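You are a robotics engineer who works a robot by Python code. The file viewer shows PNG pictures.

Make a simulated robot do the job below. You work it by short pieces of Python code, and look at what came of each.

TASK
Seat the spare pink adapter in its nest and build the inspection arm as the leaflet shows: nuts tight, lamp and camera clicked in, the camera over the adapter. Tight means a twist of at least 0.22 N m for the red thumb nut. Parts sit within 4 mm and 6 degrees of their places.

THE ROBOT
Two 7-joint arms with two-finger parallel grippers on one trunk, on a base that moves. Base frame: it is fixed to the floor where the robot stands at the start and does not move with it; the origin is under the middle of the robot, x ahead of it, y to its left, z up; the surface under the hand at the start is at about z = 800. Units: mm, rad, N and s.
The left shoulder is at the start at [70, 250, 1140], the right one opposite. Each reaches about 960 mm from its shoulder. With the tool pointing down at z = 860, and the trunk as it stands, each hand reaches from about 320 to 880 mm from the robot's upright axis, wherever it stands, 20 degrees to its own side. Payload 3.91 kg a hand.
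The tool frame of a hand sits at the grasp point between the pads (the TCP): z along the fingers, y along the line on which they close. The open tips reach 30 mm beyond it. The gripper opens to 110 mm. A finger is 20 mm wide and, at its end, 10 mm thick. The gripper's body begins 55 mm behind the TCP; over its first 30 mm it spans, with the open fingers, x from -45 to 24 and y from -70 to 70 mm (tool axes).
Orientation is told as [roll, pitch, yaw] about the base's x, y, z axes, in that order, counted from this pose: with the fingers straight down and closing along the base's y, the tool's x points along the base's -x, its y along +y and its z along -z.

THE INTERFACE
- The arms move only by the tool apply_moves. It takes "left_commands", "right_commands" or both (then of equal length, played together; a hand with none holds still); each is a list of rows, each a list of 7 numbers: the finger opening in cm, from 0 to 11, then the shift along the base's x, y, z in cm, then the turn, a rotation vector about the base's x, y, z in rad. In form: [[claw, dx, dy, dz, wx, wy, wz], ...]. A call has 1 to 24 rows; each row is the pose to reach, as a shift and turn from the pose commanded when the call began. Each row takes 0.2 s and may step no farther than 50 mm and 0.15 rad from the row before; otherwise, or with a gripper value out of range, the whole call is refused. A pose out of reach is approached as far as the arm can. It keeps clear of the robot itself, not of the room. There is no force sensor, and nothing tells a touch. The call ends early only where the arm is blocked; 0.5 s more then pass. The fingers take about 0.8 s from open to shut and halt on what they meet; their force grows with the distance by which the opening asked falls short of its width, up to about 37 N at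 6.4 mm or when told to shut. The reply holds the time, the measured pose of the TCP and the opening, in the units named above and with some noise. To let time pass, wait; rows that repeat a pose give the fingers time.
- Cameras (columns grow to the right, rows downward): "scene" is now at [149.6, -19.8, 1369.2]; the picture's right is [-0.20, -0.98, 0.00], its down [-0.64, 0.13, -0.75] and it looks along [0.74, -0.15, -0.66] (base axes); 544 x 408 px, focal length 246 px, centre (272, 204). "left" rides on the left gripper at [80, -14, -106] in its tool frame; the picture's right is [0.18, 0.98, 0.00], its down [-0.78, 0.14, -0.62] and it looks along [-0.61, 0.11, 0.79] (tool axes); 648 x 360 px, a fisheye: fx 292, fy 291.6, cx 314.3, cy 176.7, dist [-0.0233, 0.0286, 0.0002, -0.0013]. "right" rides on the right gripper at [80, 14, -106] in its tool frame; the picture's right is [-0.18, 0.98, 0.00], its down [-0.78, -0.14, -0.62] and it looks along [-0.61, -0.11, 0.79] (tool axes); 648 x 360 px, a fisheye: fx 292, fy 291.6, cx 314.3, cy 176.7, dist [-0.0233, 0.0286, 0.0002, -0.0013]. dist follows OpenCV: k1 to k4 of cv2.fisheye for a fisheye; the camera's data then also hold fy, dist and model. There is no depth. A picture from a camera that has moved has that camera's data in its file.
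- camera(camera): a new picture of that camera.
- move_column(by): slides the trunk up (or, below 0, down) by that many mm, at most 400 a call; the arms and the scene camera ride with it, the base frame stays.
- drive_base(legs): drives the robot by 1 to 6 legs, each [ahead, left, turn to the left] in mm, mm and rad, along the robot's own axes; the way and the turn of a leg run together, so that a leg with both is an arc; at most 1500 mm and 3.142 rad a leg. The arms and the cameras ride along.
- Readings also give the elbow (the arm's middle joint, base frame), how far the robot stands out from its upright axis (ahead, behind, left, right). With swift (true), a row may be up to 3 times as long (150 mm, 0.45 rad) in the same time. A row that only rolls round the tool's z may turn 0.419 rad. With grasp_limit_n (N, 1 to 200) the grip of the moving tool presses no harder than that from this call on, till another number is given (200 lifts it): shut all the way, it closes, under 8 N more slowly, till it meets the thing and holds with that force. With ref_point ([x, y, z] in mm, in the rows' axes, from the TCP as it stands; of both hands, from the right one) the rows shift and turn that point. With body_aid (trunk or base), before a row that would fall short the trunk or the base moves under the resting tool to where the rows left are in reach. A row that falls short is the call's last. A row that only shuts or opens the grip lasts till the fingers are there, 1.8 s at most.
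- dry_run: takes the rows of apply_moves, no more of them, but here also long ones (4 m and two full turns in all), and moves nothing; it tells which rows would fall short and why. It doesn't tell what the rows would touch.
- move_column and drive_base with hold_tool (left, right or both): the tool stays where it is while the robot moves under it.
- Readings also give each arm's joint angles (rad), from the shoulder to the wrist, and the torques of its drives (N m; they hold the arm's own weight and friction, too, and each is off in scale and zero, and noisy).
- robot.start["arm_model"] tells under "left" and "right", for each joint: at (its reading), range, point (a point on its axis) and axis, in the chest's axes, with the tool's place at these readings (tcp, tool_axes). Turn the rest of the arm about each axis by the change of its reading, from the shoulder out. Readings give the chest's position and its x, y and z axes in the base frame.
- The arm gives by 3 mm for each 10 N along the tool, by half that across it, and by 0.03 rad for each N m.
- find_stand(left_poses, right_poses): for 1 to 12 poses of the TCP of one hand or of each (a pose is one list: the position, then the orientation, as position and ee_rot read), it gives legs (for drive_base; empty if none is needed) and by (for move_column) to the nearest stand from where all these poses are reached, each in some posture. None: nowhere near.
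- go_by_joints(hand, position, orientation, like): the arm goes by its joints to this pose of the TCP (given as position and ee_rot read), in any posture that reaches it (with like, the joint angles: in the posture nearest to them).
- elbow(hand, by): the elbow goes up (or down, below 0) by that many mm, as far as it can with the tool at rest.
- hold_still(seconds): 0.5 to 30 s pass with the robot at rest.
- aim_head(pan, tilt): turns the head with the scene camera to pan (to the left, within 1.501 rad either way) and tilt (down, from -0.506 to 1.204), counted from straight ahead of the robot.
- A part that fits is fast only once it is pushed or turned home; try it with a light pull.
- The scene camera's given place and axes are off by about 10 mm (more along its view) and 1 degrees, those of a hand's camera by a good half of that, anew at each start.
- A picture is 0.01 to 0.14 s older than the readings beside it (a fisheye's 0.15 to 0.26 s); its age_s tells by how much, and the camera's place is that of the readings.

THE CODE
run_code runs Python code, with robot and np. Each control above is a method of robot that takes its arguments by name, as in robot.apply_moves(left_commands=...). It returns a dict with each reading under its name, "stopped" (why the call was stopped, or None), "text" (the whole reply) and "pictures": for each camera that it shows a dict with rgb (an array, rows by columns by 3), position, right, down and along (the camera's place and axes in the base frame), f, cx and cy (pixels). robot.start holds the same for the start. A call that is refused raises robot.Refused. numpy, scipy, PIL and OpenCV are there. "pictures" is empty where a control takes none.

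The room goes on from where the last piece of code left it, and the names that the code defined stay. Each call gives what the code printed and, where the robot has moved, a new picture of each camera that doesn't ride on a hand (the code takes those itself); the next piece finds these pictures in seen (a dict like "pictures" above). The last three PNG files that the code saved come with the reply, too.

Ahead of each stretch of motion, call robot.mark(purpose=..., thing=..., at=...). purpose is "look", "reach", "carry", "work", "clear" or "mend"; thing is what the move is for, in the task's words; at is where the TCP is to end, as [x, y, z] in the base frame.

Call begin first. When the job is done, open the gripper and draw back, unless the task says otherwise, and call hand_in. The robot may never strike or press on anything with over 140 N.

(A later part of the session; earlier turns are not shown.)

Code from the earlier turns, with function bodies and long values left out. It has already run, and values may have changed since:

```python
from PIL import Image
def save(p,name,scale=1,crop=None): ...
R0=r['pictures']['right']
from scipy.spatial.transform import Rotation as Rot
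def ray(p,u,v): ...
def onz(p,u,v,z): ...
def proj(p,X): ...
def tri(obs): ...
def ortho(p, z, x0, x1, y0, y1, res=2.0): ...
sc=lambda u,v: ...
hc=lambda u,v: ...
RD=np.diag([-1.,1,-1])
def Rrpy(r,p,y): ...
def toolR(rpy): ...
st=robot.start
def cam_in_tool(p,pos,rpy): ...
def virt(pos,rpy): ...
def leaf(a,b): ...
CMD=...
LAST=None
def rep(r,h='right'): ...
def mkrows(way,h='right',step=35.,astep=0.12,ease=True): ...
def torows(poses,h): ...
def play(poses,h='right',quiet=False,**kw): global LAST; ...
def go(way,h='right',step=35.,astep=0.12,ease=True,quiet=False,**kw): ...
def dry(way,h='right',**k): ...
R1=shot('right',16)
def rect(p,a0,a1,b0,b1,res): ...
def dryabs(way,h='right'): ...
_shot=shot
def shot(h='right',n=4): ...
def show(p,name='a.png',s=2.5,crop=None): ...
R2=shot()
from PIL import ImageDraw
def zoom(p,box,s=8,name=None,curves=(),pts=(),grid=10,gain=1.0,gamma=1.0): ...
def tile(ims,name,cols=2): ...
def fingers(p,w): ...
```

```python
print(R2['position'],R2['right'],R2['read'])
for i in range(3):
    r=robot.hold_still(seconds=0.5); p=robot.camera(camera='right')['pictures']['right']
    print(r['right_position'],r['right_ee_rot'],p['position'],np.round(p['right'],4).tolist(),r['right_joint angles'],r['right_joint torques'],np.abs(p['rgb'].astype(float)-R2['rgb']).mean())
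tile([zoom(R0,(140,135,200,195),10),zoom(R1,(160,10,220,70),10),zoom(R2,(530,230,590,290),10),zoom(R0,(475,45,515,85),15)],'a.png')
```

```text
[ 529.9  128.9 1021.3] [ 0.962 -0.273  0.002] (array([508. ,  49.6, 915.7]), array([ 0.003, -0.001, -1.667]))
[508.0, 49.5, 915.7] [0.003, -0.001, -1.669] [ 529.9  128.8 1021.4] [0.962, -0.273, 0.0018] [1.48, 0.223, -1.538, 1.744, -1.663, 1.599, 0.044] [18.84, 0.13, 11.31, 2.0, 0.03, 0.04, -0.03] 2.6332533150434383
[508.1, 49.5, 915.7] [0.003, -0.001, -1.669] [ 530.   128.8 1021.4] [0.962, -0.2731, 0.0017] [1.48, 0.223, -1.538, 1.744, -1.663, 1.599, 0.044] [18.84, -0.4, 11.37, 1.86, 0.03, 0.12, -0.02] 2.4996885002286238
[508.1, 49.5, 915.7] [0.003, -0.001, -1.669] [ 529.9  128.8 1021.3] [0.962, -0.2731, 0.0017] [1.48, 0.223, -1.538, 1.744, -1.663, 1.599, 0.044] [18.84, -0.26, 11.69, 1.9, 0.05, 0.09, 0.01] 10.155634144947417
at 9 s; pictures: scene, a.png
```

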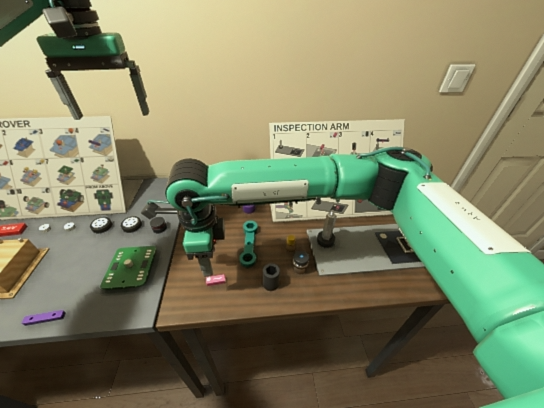

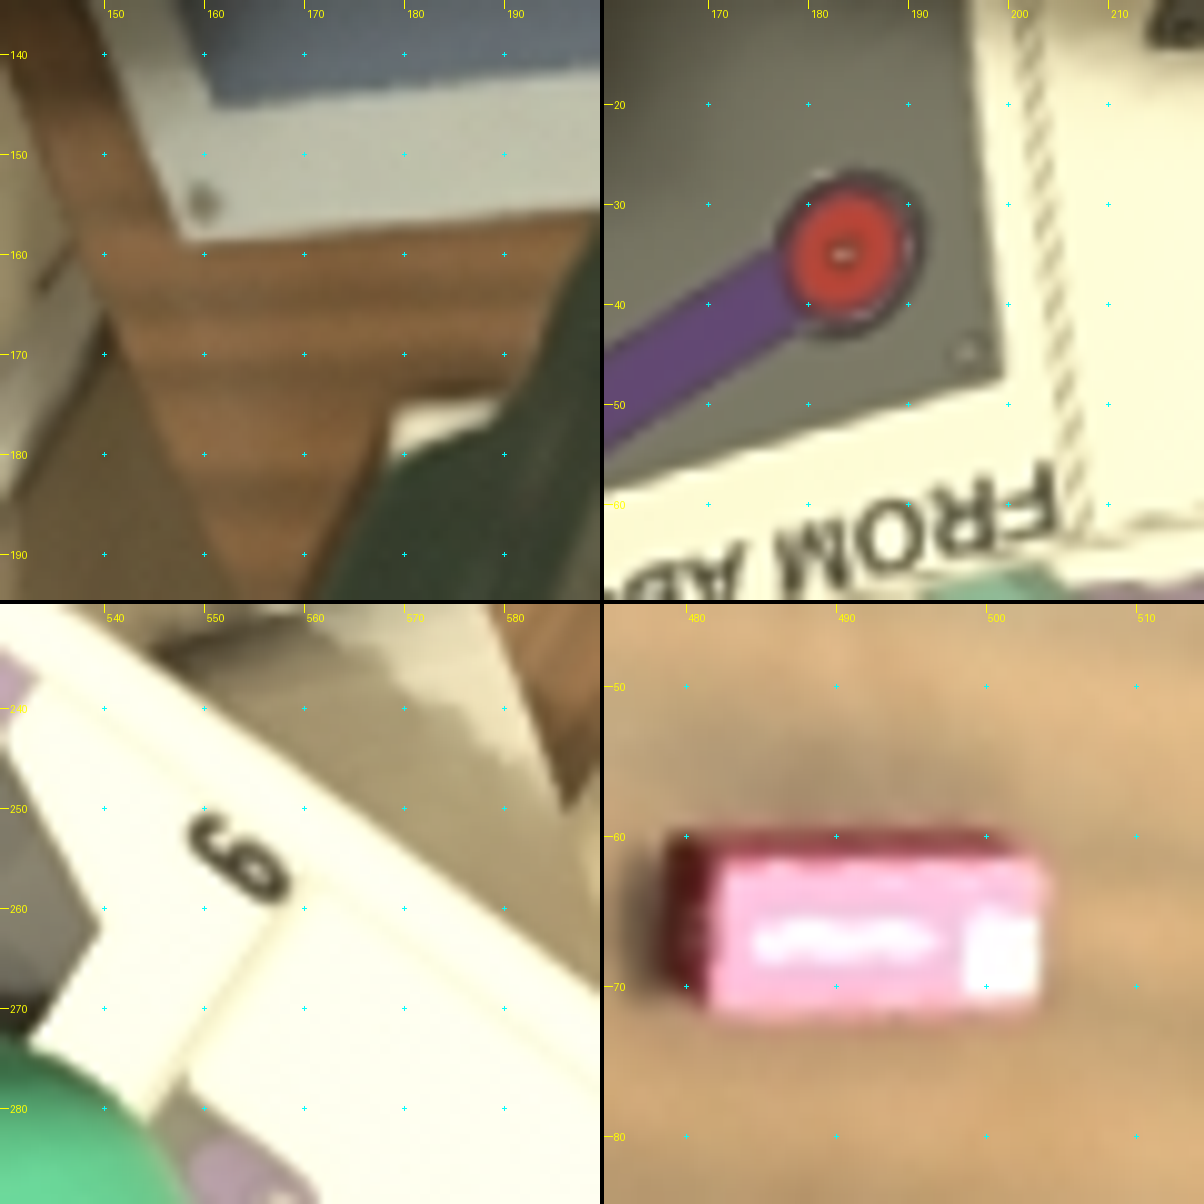

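```python
from scipy.optimize import least_squares
M0t=np.array([80,14,-106.]); M0R=cam_in_tool(R2,*R2['read'])[1]
def orth(M):
    U,_,V=np.linalg.svd(M); return U@V
M0R=orth(np.mean([cam_in_tool(p,*p['read'])[1] for p in (R0,R1,R2)],0))
def toolpose(p,src='cam'):
    G=orth(np.stack([p['right'],p['down'],p['along']],1)); Rt=G@M0R.T
    return (np.array(p['position'])-Rt@M0t if src=='cam' else p['read'][0]),Rt
def mkcam(p,pos,Rt,mount):
    q=dict(p); M=Rt@Rot.from_rotvec(mount[3:6]).as_matrix()@M0R
    q['position']=pos+Rt@(M0t+mount[:3]); q['right'],q['down'],q['along']=M[:,0],M[:,1],M[:,2]; q['tp']=pos;q['tR']=Rt
    return q
OBS={'nut1':{'R2':(484.6,49.5),'R0':(491.1,134.4)},'phex':{'R2':(573.8,164.1),'R0':(425.6,197.6),'R1':(478.2,14.8)},
'lBL':{'R2':(502.6,204.8),'R0':(392.3,163.9)},'nine':{'R0':(390,209),'R1':(436.5,29),'R2':(553.5,255.2)},
'plFR':{'R0':(157.8,158.7),'R1':(52.6,16.7)},'lnut':{'R0':(239,199.2),'R1':(183.5,34.9)},'lpl':{'R0':(249.2,177.5),'R1':(199.6,47.5)},
'a1':{'R2':(304.3,71.5),'R0':(504.3,61.5)},'a2':{'R2':(327.3,66.3),'R0':(503.5,71.5)},'a3':{'R2':(341,119.3),'R0':(481.3,72.3)},'a4':{'R2':(319,124.5),'R0':(482.2,61.5)}}
FING=[(110,[10,-1],(219.5,144.2)),(110,[-10,-1],(230.3,171.5)),(110,[10,1],(423.6,112.8)),(110,[-10,1],(423.2,145)),
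(54.8,[10,-1],(265.8,135.5)),(54.8,[-10,-1],(274.7,163.5)),(54.8,[10,1],(372.7,119.3)),(54.8,[-10,1],(373.5,150))]
def BA(V,OBS,src='cam',sp=0.5,sr=0.001,verbose=True):
    names=list(V);pn=list(OBS);base={n:toolpose(V[n],src) for n in names}
    X0=[tri([(V[n],*uv) for n,uv in OBS[k].items()])[0] for k in pn]
    x0=np.concatenate([np.zeros(9),np.zeros(6*len(names)),np.ravel(X0)])
    def un(x):
        d=x[9:9+6*len(names)].reshape(-1,6)
        C={n:mkcam(V[n],base[n][0]+d[i,:3],Rot.from_rotvec(d[i,3:]).as_matrix()@base[n][1],x[:6]) for i,n in enumerate(names)}
        return d,C,x[9+6*len(names):].reshape(-1,3)
    def f(x):
        d,C,X=un(x); r=[x[:3]/4,x[3:6]/0.01,x[6:9]/0.5,(d[:,:3]/sp).ravel(),(d[:,3:]/sr).ravel()]
        c=mkcam(R0,np.zeros(3),np.eye(3),x[:6])
        for w,(a,s),uv in FING: r.append((proj(c,[a+np.sign(a)*x[6],s*(w/2+x[7]),30+x[8]])[0]-uv)/0.6)
        for k,Xk in zip(pn,X):
            for n,uv in OBS[k].items(): r.append((proj(C[n],Xk)[0]-uv)/0.35)
        return np.concatenate(r)
    s=least_squares(f,x0,x_scale='jac',loss='soft_l1',f_scale=2); d,C,X=un(s.x)
    cov=np.linalg.inv(s.jac.T@s.jac); sd=np.sqrt(np.diag(cov))
    if verbose:
        print(src,'cost',s.cost,'mount',s.x[:3],s.x[3:6]*1000,'fing',s.x[6:9],'sd',sd[:3],sd[3:6]*1000)
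        for n,di in zip(names,d): print('  ',n,di[:3],di[3:]*1000)
        for i,k in enumerate(pn): print('  ',k,X[i],'sd',sd[9+6*len(names)+3*i:][:3].round(1),[np.round(proj(C[n],X[i])[0]-uv,1).tolist() for n,uv in OBS[k].items()])
    return s.x[:6],dict(zip(pn,X)),C
V={'R0':R0,'R1':R1,'R2':R2}
MNT,PX,C=BA(V,OBS,'cam'); _=BA(V,OBS,'read')
```

```text
cam cost 181.09868548644442 mount [ 0.343 -1.81   2.371] [11.343  0.473 -2.664] fing [-0.323  0.853 -0.299] sd [0.589 0.426 0.744] [2.554 2.718 2.137]
   R0 [ 0.444  0.091 -0.123] [-0.292 -0.084  0.149]
   R1 [-0.403 -0.314 -0.118] [-0.003  0.156 -0.308]
   R2 [-0.031  0.214  0.246] [-0.085 -0.243  0.346]
   nut1 [643.887  60.213 812.02 ] sd [0.9 0.7 1.8] [[-0.1, -0.0], [-0.0, 0.2]]
   phex [765.494 -73.425 826.271] sd [1.  0.7 1.5] [[0.2, 0.0], [0.0, -0.2], [-0.0, -0.1]]
   lBL [ 689.975 -137.346  800.356] sd [0.9 0.9 1.6] [[0.3, 0.1], [-0.0, -0.5]]
   nine [ 729.452 -157.231  878.599] sd [1.  0.6 1.2] [[-0.1, -0.1], [0.1, 0.2], [-0.1, -0.1]]
   plFR [ 594.579 -586.56   807.124] sd [2.1 4.2 4.3] [[0.0, -0.1], [0.0, 0.0]]
   lnut [ 681.84  -423.175  856.426] sd [5.5 4.2 6.5] [[-0.1, -0.2], [0.1, 0.1]]
   lpl [ 665.786 -388.474  899.562] sd [7.  4.6 7.1] [[0.5, 29.7], [-0.4, -0.4]]
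   a1 [501.431  69.523 810.644] sd [0.6 0.7 1.6] [[-0.1, -0.0], [-0.1, 0.3]]
   a2 [518.847  69.26  811.681] sd [0.6 0.7 1.6] [[-0.0, -0.0], [-0.0, 0.1]]
   a3 [518.43   23.776 811.533] sd [0.6 0.8 1.4] [[0.1, 0.0], [0.1, -0.3]]
   a4 [500.181  23.877 811.664] sd [0.6 0.8 1.4] [[-0.1, -0.0], [-0.1, 0.2]]
read cost 180.20649793204575 mount [-0.47  -2.174  2.358] [ 9.826  5.393 -4.285] fing [-0.364  0.758 -0.196] sd [0.575 0.424 0.733] [2.556 2.68  2.152]
   R0 [ 0.198  0.195 -0.207] [-0.229  0.265  0.416]
   R1 [-0.266 -0.366 -0.028] [ 0.11  -0.05  -0.495]
   R2 [0.063 0.154 0.237] [-0.169 -0.205  0.396]
   nut1 [643.703  59.478 812.08 ] sd [0.9 0.7 1.8] [[-0.1, -0.0], [0.0, 0.2]]
   phex [765.451 -74.165 825.859] sd [1.  0.7 1.5] [[0.0, 0.0], [0.0, -0.2], [-0.0, 0.1]]
   lBL [ 690.216 -138.176  799.596] sd [1.  0.9 1.6] [[0.3, 0.1], [-0.1, -0.5]]
   nine [ 729.59  -158.193  878.135] sd [1.  0.6 1.2] [[-0.1, -0.3], [0.0, 0.1], [0.0, -0.0]]
   plFR [ 593.937 -585.638  809.518] sd [2.1 4.1 4.2] [[0.0, -0.0], [0.0, 0.0]]
   lnut [ 679.733 -422.626  859.118] sd [5.4 4.1 6.4] [[-0.1, -0.2], [0.1, 0.1]]
   lpl [ 663.414 -387.997  902.402] sd [6.9 4.5 7.1] [[0.5, 29.5], [-0.4, -0.4]]
   a1 [501.141  68.758 811.133] sd [0.6 0.7 1.6] [[-0.1, -0.0], [-0.1, 0.3]]
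   a2 [518.527  68.501 812.145] sd [0.6 0.7 1.6] [[-0.0, -0.0], [-0.0, 0.1]]
   a3 [518.196  23.059 811.725] sd [0.6 0.8 1.4] [[0.1, 0.0], [0.1, -0.3]]
   a4 [499.975  23.163 811.888] sd [0.6 0.8 1.4] [[-0.1, -0.0], [-0.1, 0.2]]
at 9 s; pictures: none, as the robot has not moved
```

```python
del OBS['lpl']
MNT,PX,C=BA(V,OBS,'cam',verbose=False); print(MNT,[PX[k] for k in('a1','a2','a3','a4')])
def cal(p,src='cam'): return mkcam(p,*toolpose(p,src),MNT)
def yawof(Rt): return Rot.from_matrix(Rt@RD).as_euler('xyz')
print(toolpose(R2)[0],yawof(toolpose(R2)[1]))
r=go([([511,46.5,855],[0,0,-1.588],36)],step=25)
R3=shot(); c=cal(R3); print(c['tp'],yawof(c['tR']))
zoom(R3,(230,50,410,200),8,'a.png',curves=[proj(c,[PX[k] for k in('a1','a2','a3','a4','a1')])])
show(R3,'b.png',2.5)
```

```text
[ 0.2   -1.895  2.621  0.01   0.001 -0.002] [array([501.522,  69.488, 810.785]), array([518.914,  69.207, 811.828]), array([518.457,  23.753, 811.614]), array([500.227,  23.875, 811.737])]
[508.497  50.586 915.277] [ 0.003 -0.    -1.668]
t 9.9 pos [509.8, 45.6, 853.7] rot [-0.001, 0.002, -1.587] w 36.0 stop None
  q [1.401, 0.232, -1.606, 1.721, -1.747, 1.52, -0.058] tq [18.77, -0.06, 11.48, 2.87, -0.02, -0.03, 0.0]
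[509.062  46.5   854.389] [-0.002  0.004 -1.587]
at 10 s; pictures: scene, a.png, b.png
```

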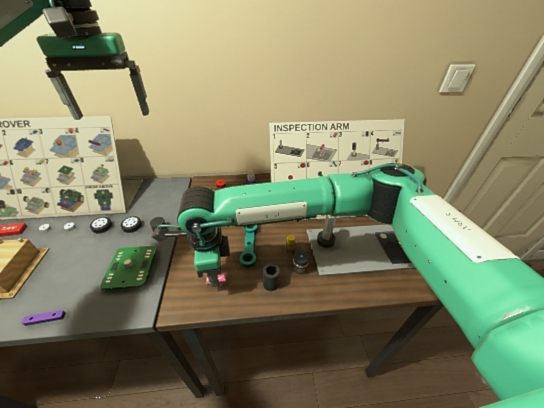

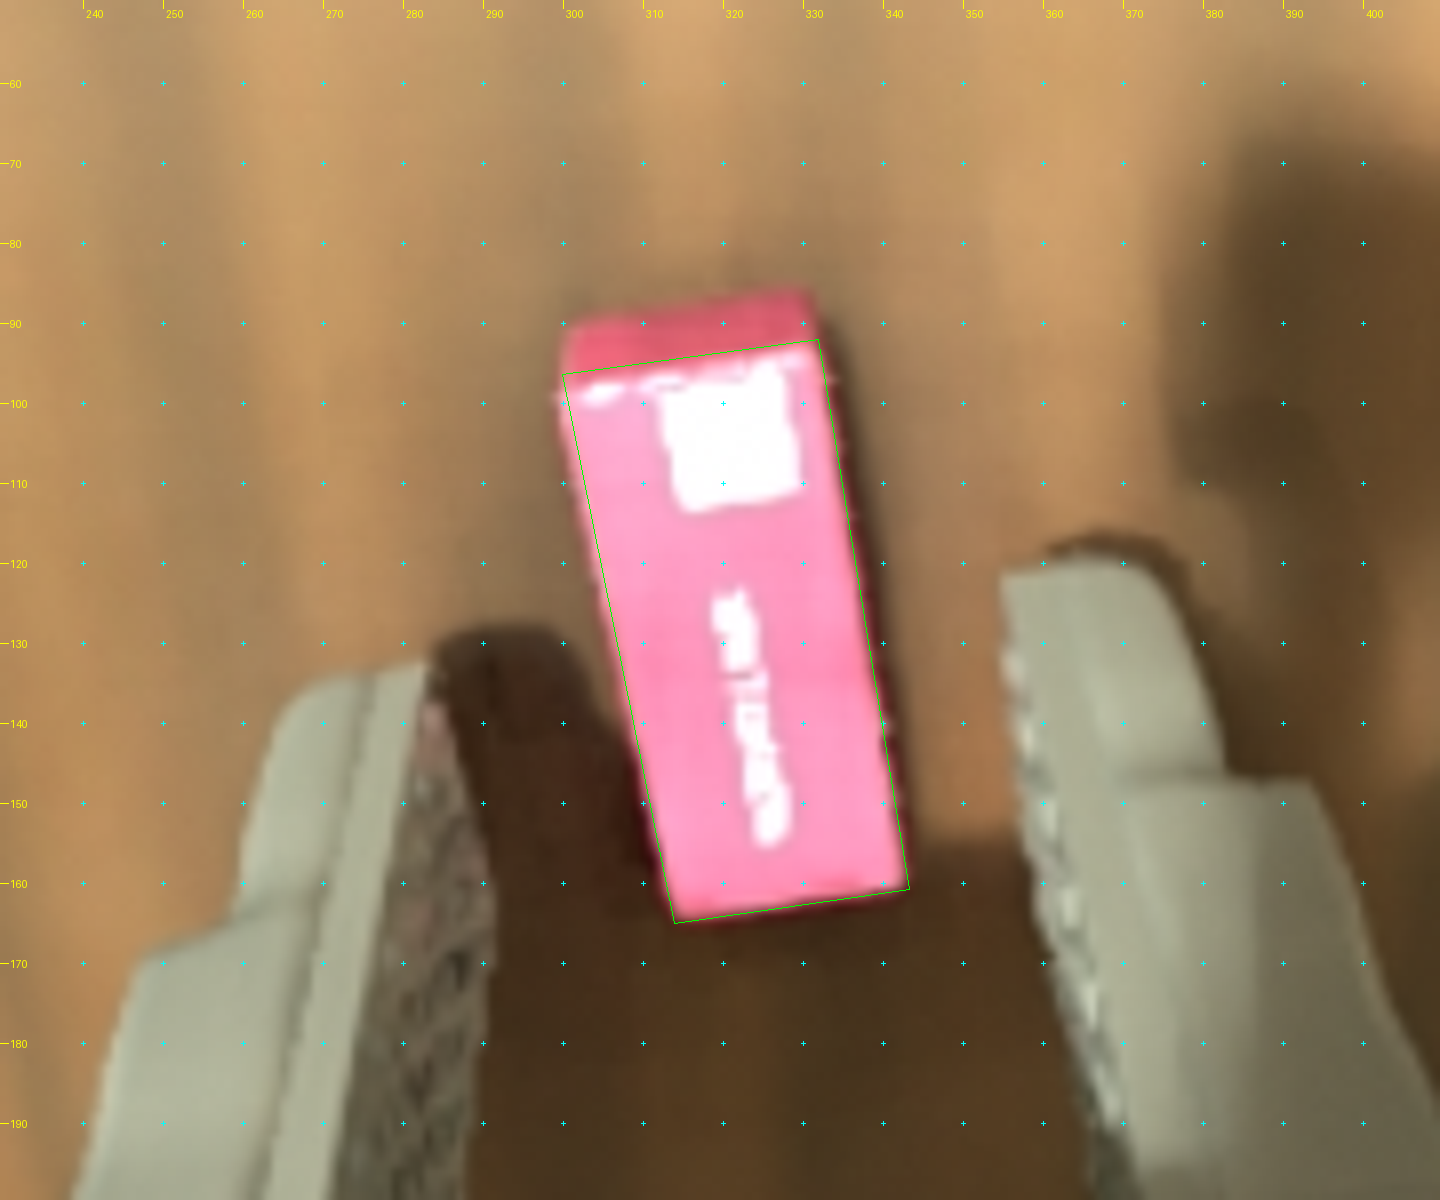

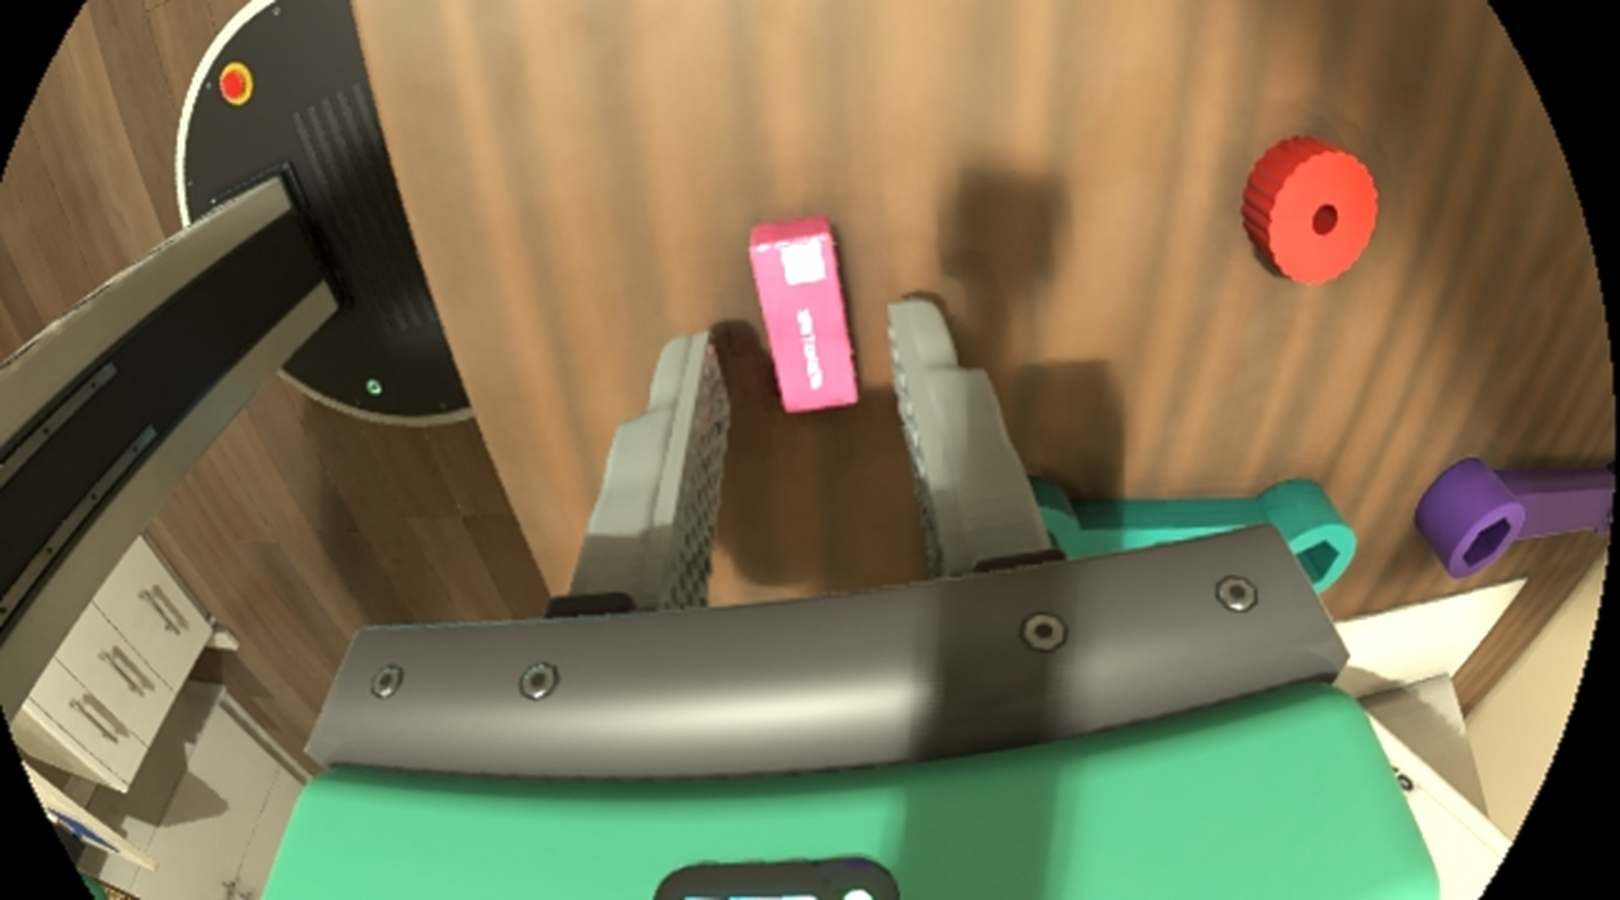

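```python
def blob(p,u,v,r,dark=True,ch=None):
    a=p['rgb'].astype(float); a=a.mean(2) if ch is None else a[...,ch]
    for _ in range(4):
        ys,xs=np.mgrid[int(v-r-2):int(v+r+3),int(u-r-2):int(u+r+3)]; m=np.hypot(xs-u,ys-v)<=r
        val=a[ys,xs]*(-1 if dark else 1); lo,hi=np.percentile(val[m],[15,95]); w=np.clip((val-lo)/(hi-lo),0.25,0.75)-0.25; w*=m
        u,v=(w*xs).sum()/w.sum(),(w*ys).sum()/w.sum()
    return (round(u,2),round(v,2))
V['R3']=R3
OBS['nut1']={'R2':blob(R2,484.6,49.5,9),'R0':blob(R0,491.1,134.4,4),'R3':blob(R3,529.3,86.8,10)}; print(OBS['nut1'])
for k,uv in {'a1':(299.3,97),'a2':(331.8,92.3),'a3':(343,160.8),'a4':(313.8,165.2)}.items(): OBS[k]['R3']=uv
FING+=[(36,[10,-1],(283.3,132.2)),(36,[10,1],(354.6,121.4))]
MNT,PX,C=BA(V,OBS,'cam'); _=BA(V,OBS,'read')
c=C['R3']
for z in (798,800,802): print(z,onz(c,300.7,89.8,z),onz(c,330.5,85.3,z))
zoom(R0,(160,92,200,138),22,'a.png',gamma=0.6)
```

```text
{'R2': (np.float64(484.58), np.float64(49.51)), 'R0': (np.float64(491.08), np.float64(134.52)), 'R3': (np.float64(529.53), np.float64(87.36))}
cam cost 13.265063510673151 mount [ 0.173 -1.845  2.482] [11.178  1.254 -2.218] fing [-0.307  0.816 -0.203] sd [0.542 0.392 0.681] [2.365 2.507 2.038]
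   R0 [ 0.222 -0.089 -0.172] [-0.385 -0.058 -0.135]
   R1 [-0.173 -0.169 -0.291] [-0.196  0.294 -0.172]
   R2 [-0.135  0.007  0.26 ] [-0.254 -0.255  0.272]
   R3 [0.087 0.255 0.202] [ 0.038 -0.128  0.059]
   nut1 [643.818  59.719 811.505] sd [0.8 0.6 1.4] [[-0.2, 0.1], [-0.1, 0.1], [0.2, -0.1]]
   phex [765.173 -73.699 826.23 ] sd [1.  0.7 1.3] [[0.2, 0.1], [0.1, -0.1], [-0.1, -0.2]]
   lBL [ 689.753 -137.748  800.024] sd [0.9 0.9 1.4] [[0.3, 0.1], [-0.0, -0.4]]
   nine [ 729.095 -157.426  878.559] sd [0.9 0.6 1.1] [[0.0, -0.0], [-0.0, 0.1], [-0.0, -0.0]]
   plFR [ 595.57  -589.21   804.331] sd [2.  4.1 4.2] [[-0.0, 0.1], [-0.0, -0.1]]
   lnut [ 684.719 -425.38   852.729] sd [5.4 4.2 6.5] [[0.0, 0.1], [-0.0, -0.0]]
   a1 [501.153  69.262 810.522] sd [0.5 0.6 1.4] [[-0.3, 0.1], [-0.1, 0.2], [0.1, -0.1]]
   a2 [518.793  69.008 811.322] sd [0.4 0.6 1.4] [[0.1, -0.1], [-0.1, 0.1], [-0.1, 0.0]]
   a3 [518.329  23.505 811.19 ] sd [0.4 0.7 1.2] [[0.2, -0.0], [0.1, -0.2], [-0.1, 0.0]]
   a4 [500.073  23.607 811.367] sd [0.4 0.7 1.2] [[-0.0, -0.0], [-0.1, 0.2], [-0.1, 0.0]]
read cost 15.527115247833192 mount [-0.565 -2.14   2.509] [10.06   5.778 -3.622] fing [-0.342  0.745 -0.066] sd [0.537 0.392 0.679] [2.388 2.534 2.053]
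   R0 [ 0.048 -0.018 -0.352] [-0.384  0.274  0.021]
   R1 [ 0.005 -0.314 -0.203] [-0.231  0.071 -0.36 ]
   R2 [0.393 0.051 0.007] [-0.304 -0.383  0.272]
   R3 [-0.461  0.277  0.614] [ 0.029 -0.107  0.13 ]
   nut1 [644.134  58.92  810.943] sd [0.8 0.6 1.5] [[-0.3, 0.1], [-0.1, 0.0], [0.3, -0.1]]
   phex [765.628 -74.485 825.479] sd [1.  0.7 1.3] [[0.0, 0.0], [0.2, -0.1], [-0.1, 0.0]]
   lBL [ 690.501 -138.758  798.836] sd [0.9 0.9 1.4] [[0.3, 0.1], [-0.0, -0.4]]
   nine [ 729.713 -158.466  877.795] sd [0.9 0.6 1.1] [[0.1, -0.2], [-0.1, 0.0], [0.1, 0.1]]
   plFR [ 594.958 -588.524  806.746] sd [2.  4.1 4.2] [[-0.0, 0.1], [-0.0, -0.1]]
   lnut [ 682.88  -425.184  855.208] sd [5.4 4.1 6.4] [[-0.0, -0.0], [0.0, 0.0]]
   a1 [501.324  68.502 810.466] sd [0.5 0.6 1.4] [[-0.2, 0.1], [-0.1, 0.3], [0.1, -0.1]]
   a2 [518.918  68.262 811.264] sd [0.4 0.6 1.4] [[0.1, -0.1], [-0.1, 0.1], [-0.1, 0.0]]
   a3 [518.522  22.777 810.792] sd [0.4 0.7 1.2] [[0.2, -0.1], [0.1, -0.3], [-0.1, 0.1]]
   a4 [500.292  22.879 810.983] sd [0.5 0.7 1.2] [[0.0, -0.1], [-0.1, 0.2], [-0.1, 0.1]]
798 [501.015  68.742 798.   ] [518.484  68.322 798.   ]
800 [501.287  69.459 800.   ] [518.538  69.045 800.   ]
802 [501.559  70.176 802.   ] [518.592  69.767 802.   ]
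at 10 s; pictures: a.png
```

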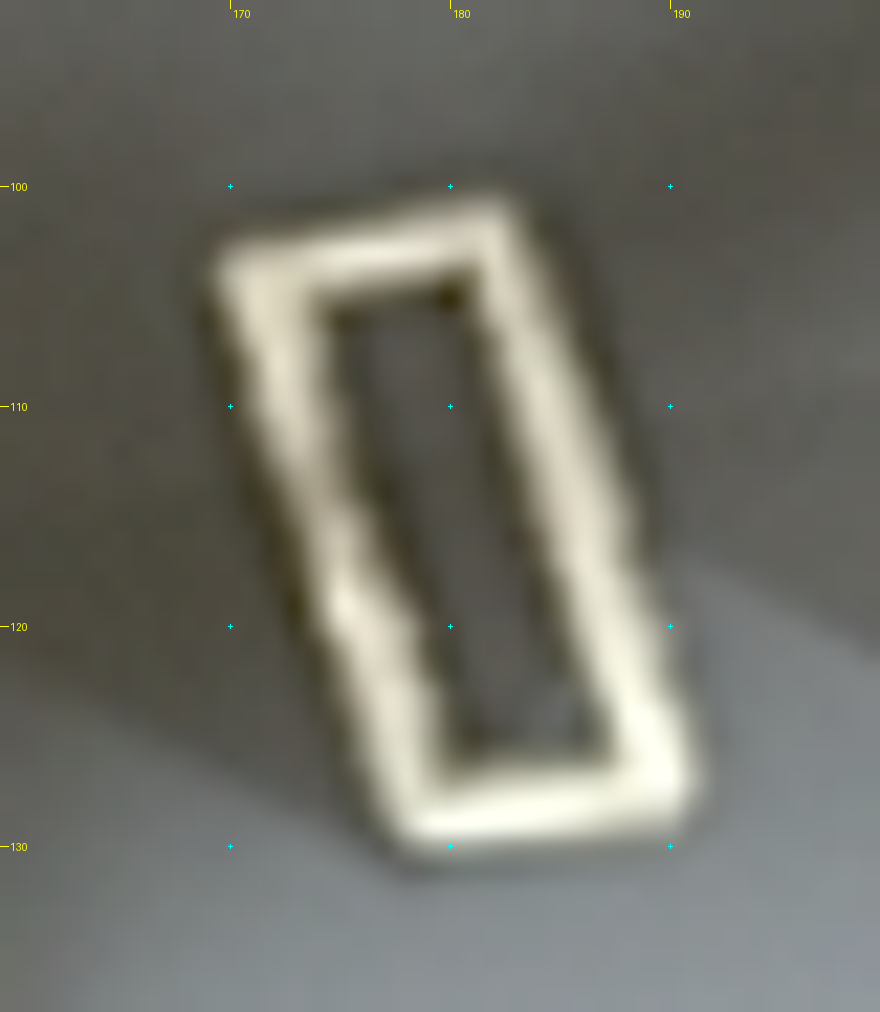

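```python
def grip(w,h='right',**kw):
    return play([(CMD[h][0].copy(),CMD[h][1].copy(),float(w))],h,**kw)
print(onz(C['R0'],180.3,115.4,808))
go([([511.3,46.4,836],[0,0,-1.588],30)],step=12)
r=grip(0,grasp_limit_n=25)
R4=shot(); c=cal(R4); print(c['tp'],yawof(c['tR']))
zoom(R4,(250,80,400,210),8,'a.png',curves=[proj(c,[PX[k] for k in('a1','a2','a3','a4','a1')])])
```

```text
[ 516.941 -493.645  808.   ]
t 10.8 pos [508.3, 45.3, 835.4] rot [-0.003, 0.002, -1.587] w 29.9 stop None
  q [1.377, 0.23, -1.625, 1.712, -1.773, 1.497, -0.063] tq [18.62, -0.7, 11.14, 2.73, -0.03, 0.04, 0.02]
t 11.7 pos [508.5, 45.4, 835.5] rot [0.0, -0.001, -1.587] w 17.0 stop None
  q [1.379, 0.229, -1.627, 1.712, -1.775, 1.499, -0.059] tq [18.75, -0.79, 10.88, 3.53, -0.03, 0.13, 0.01]
[508.841  45.976 835.656] [-0.001 -0.001 -1.587]
at 12 s; pictures: scene, a.png
```

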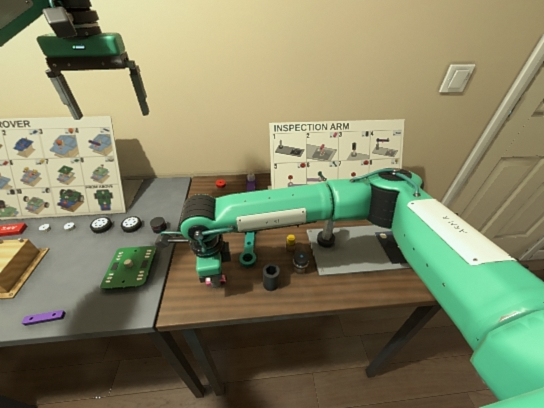

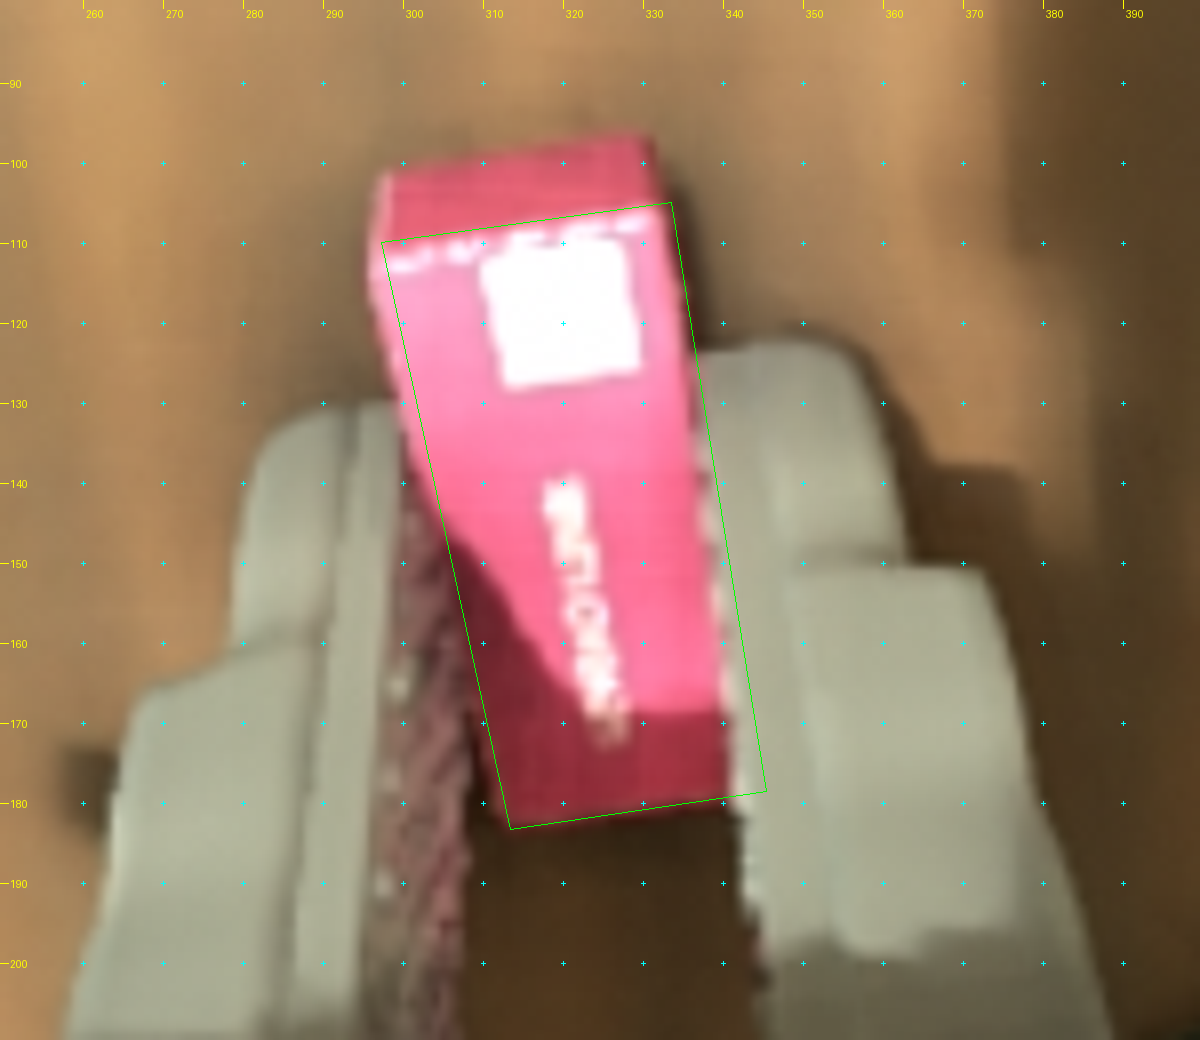

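```python
robot.mark(purpose='carry',thing='pink adapter',at=[517,-494,843])
go([([511,46,880],None,None),([505,0,935],[0,0,-1.75],None),([495,-260,945],[0,0,-2.65],None),([510,-445,895],[0,0,-3.2],None)],step=38)
R5=shot(); c=cal(R5); print(c['tp'],yawof(c['tR']))
show(R5,'b.png',3)
```

```text
t 16.2 pos [510.3, -444.6, 896.7] rot [-0.004, 0.001, 3.085] w 17.0 stop None
  q [1.354, 1.316, -1.447, 1.904, -1.651, 1.504, 0.644] tq [11.23, 3.07, 11.44, 2.04, -0.02, 0.11, -0.03]
[ 508.373 -444.472  896.614] [-0.002 -0.001  3.087]
at 16 s; pictures: scene, b.png
```

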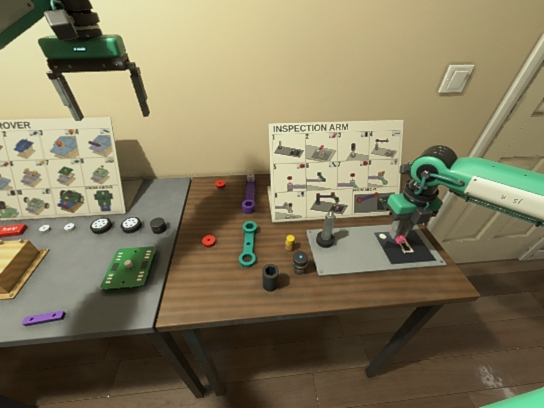

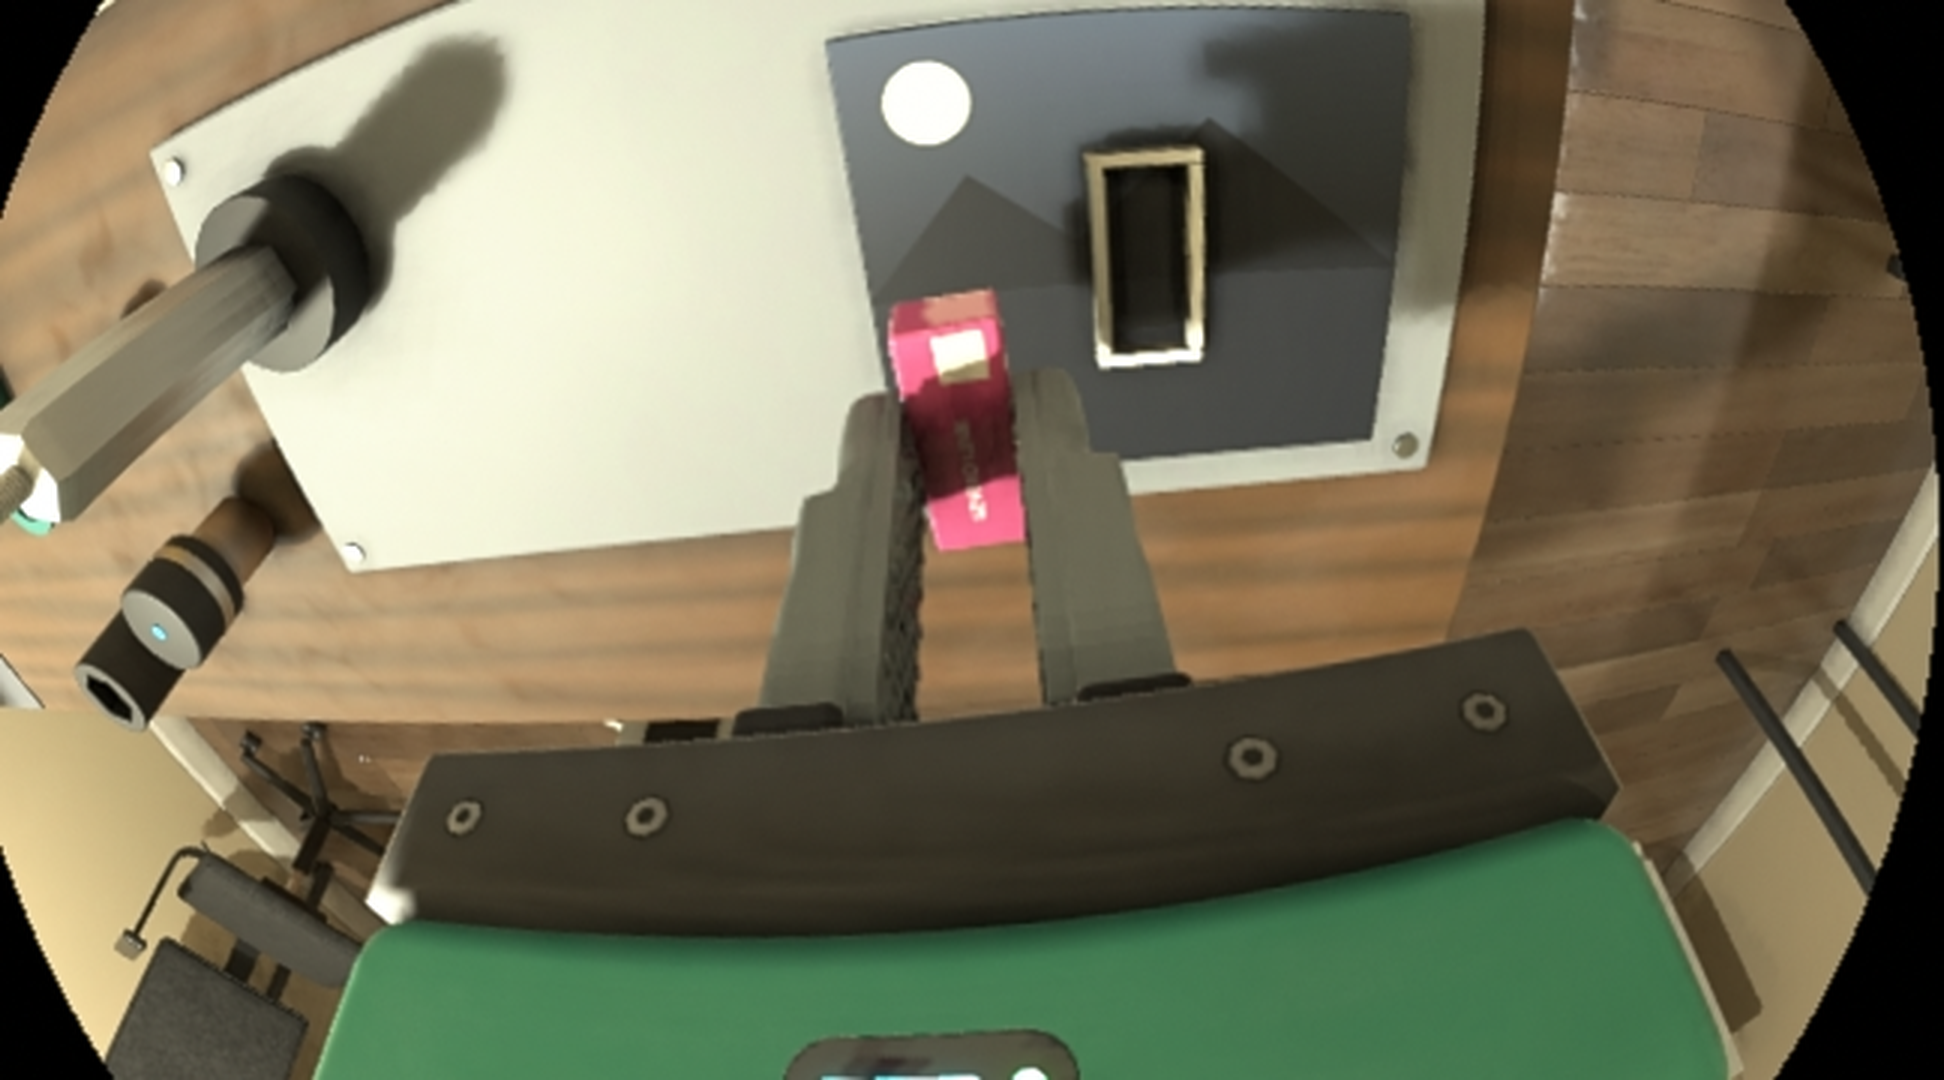

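```python
zoom(R5,(345,35,420,135),13,'a.png',gamma=0.7)
tile([zoom(R5,(35,35,75,75),11),zoom(R5,(100,160,140,200),11),zoom(R5,(450,130,490,170),11),zoom(R5,(260,0,300,40),11),zoom(R5,(440,0,480,40),11),zoom(R5,(35,190,75,230),11)],'b.png',3)
tile([zoom(R0,(315,40,355,80),11),zoom(R0,(120,70,160,110),11),zoom(R0,(190,62,230,102),11),zoom(R0,(195,115,235,155),11),zoom(R0,(315,125,355,165),11),zoom(R0,(145,128,185,168),11)],'c.png',3)
```

```text
at 16 s; pictures: a.png, b.png, c.png
```

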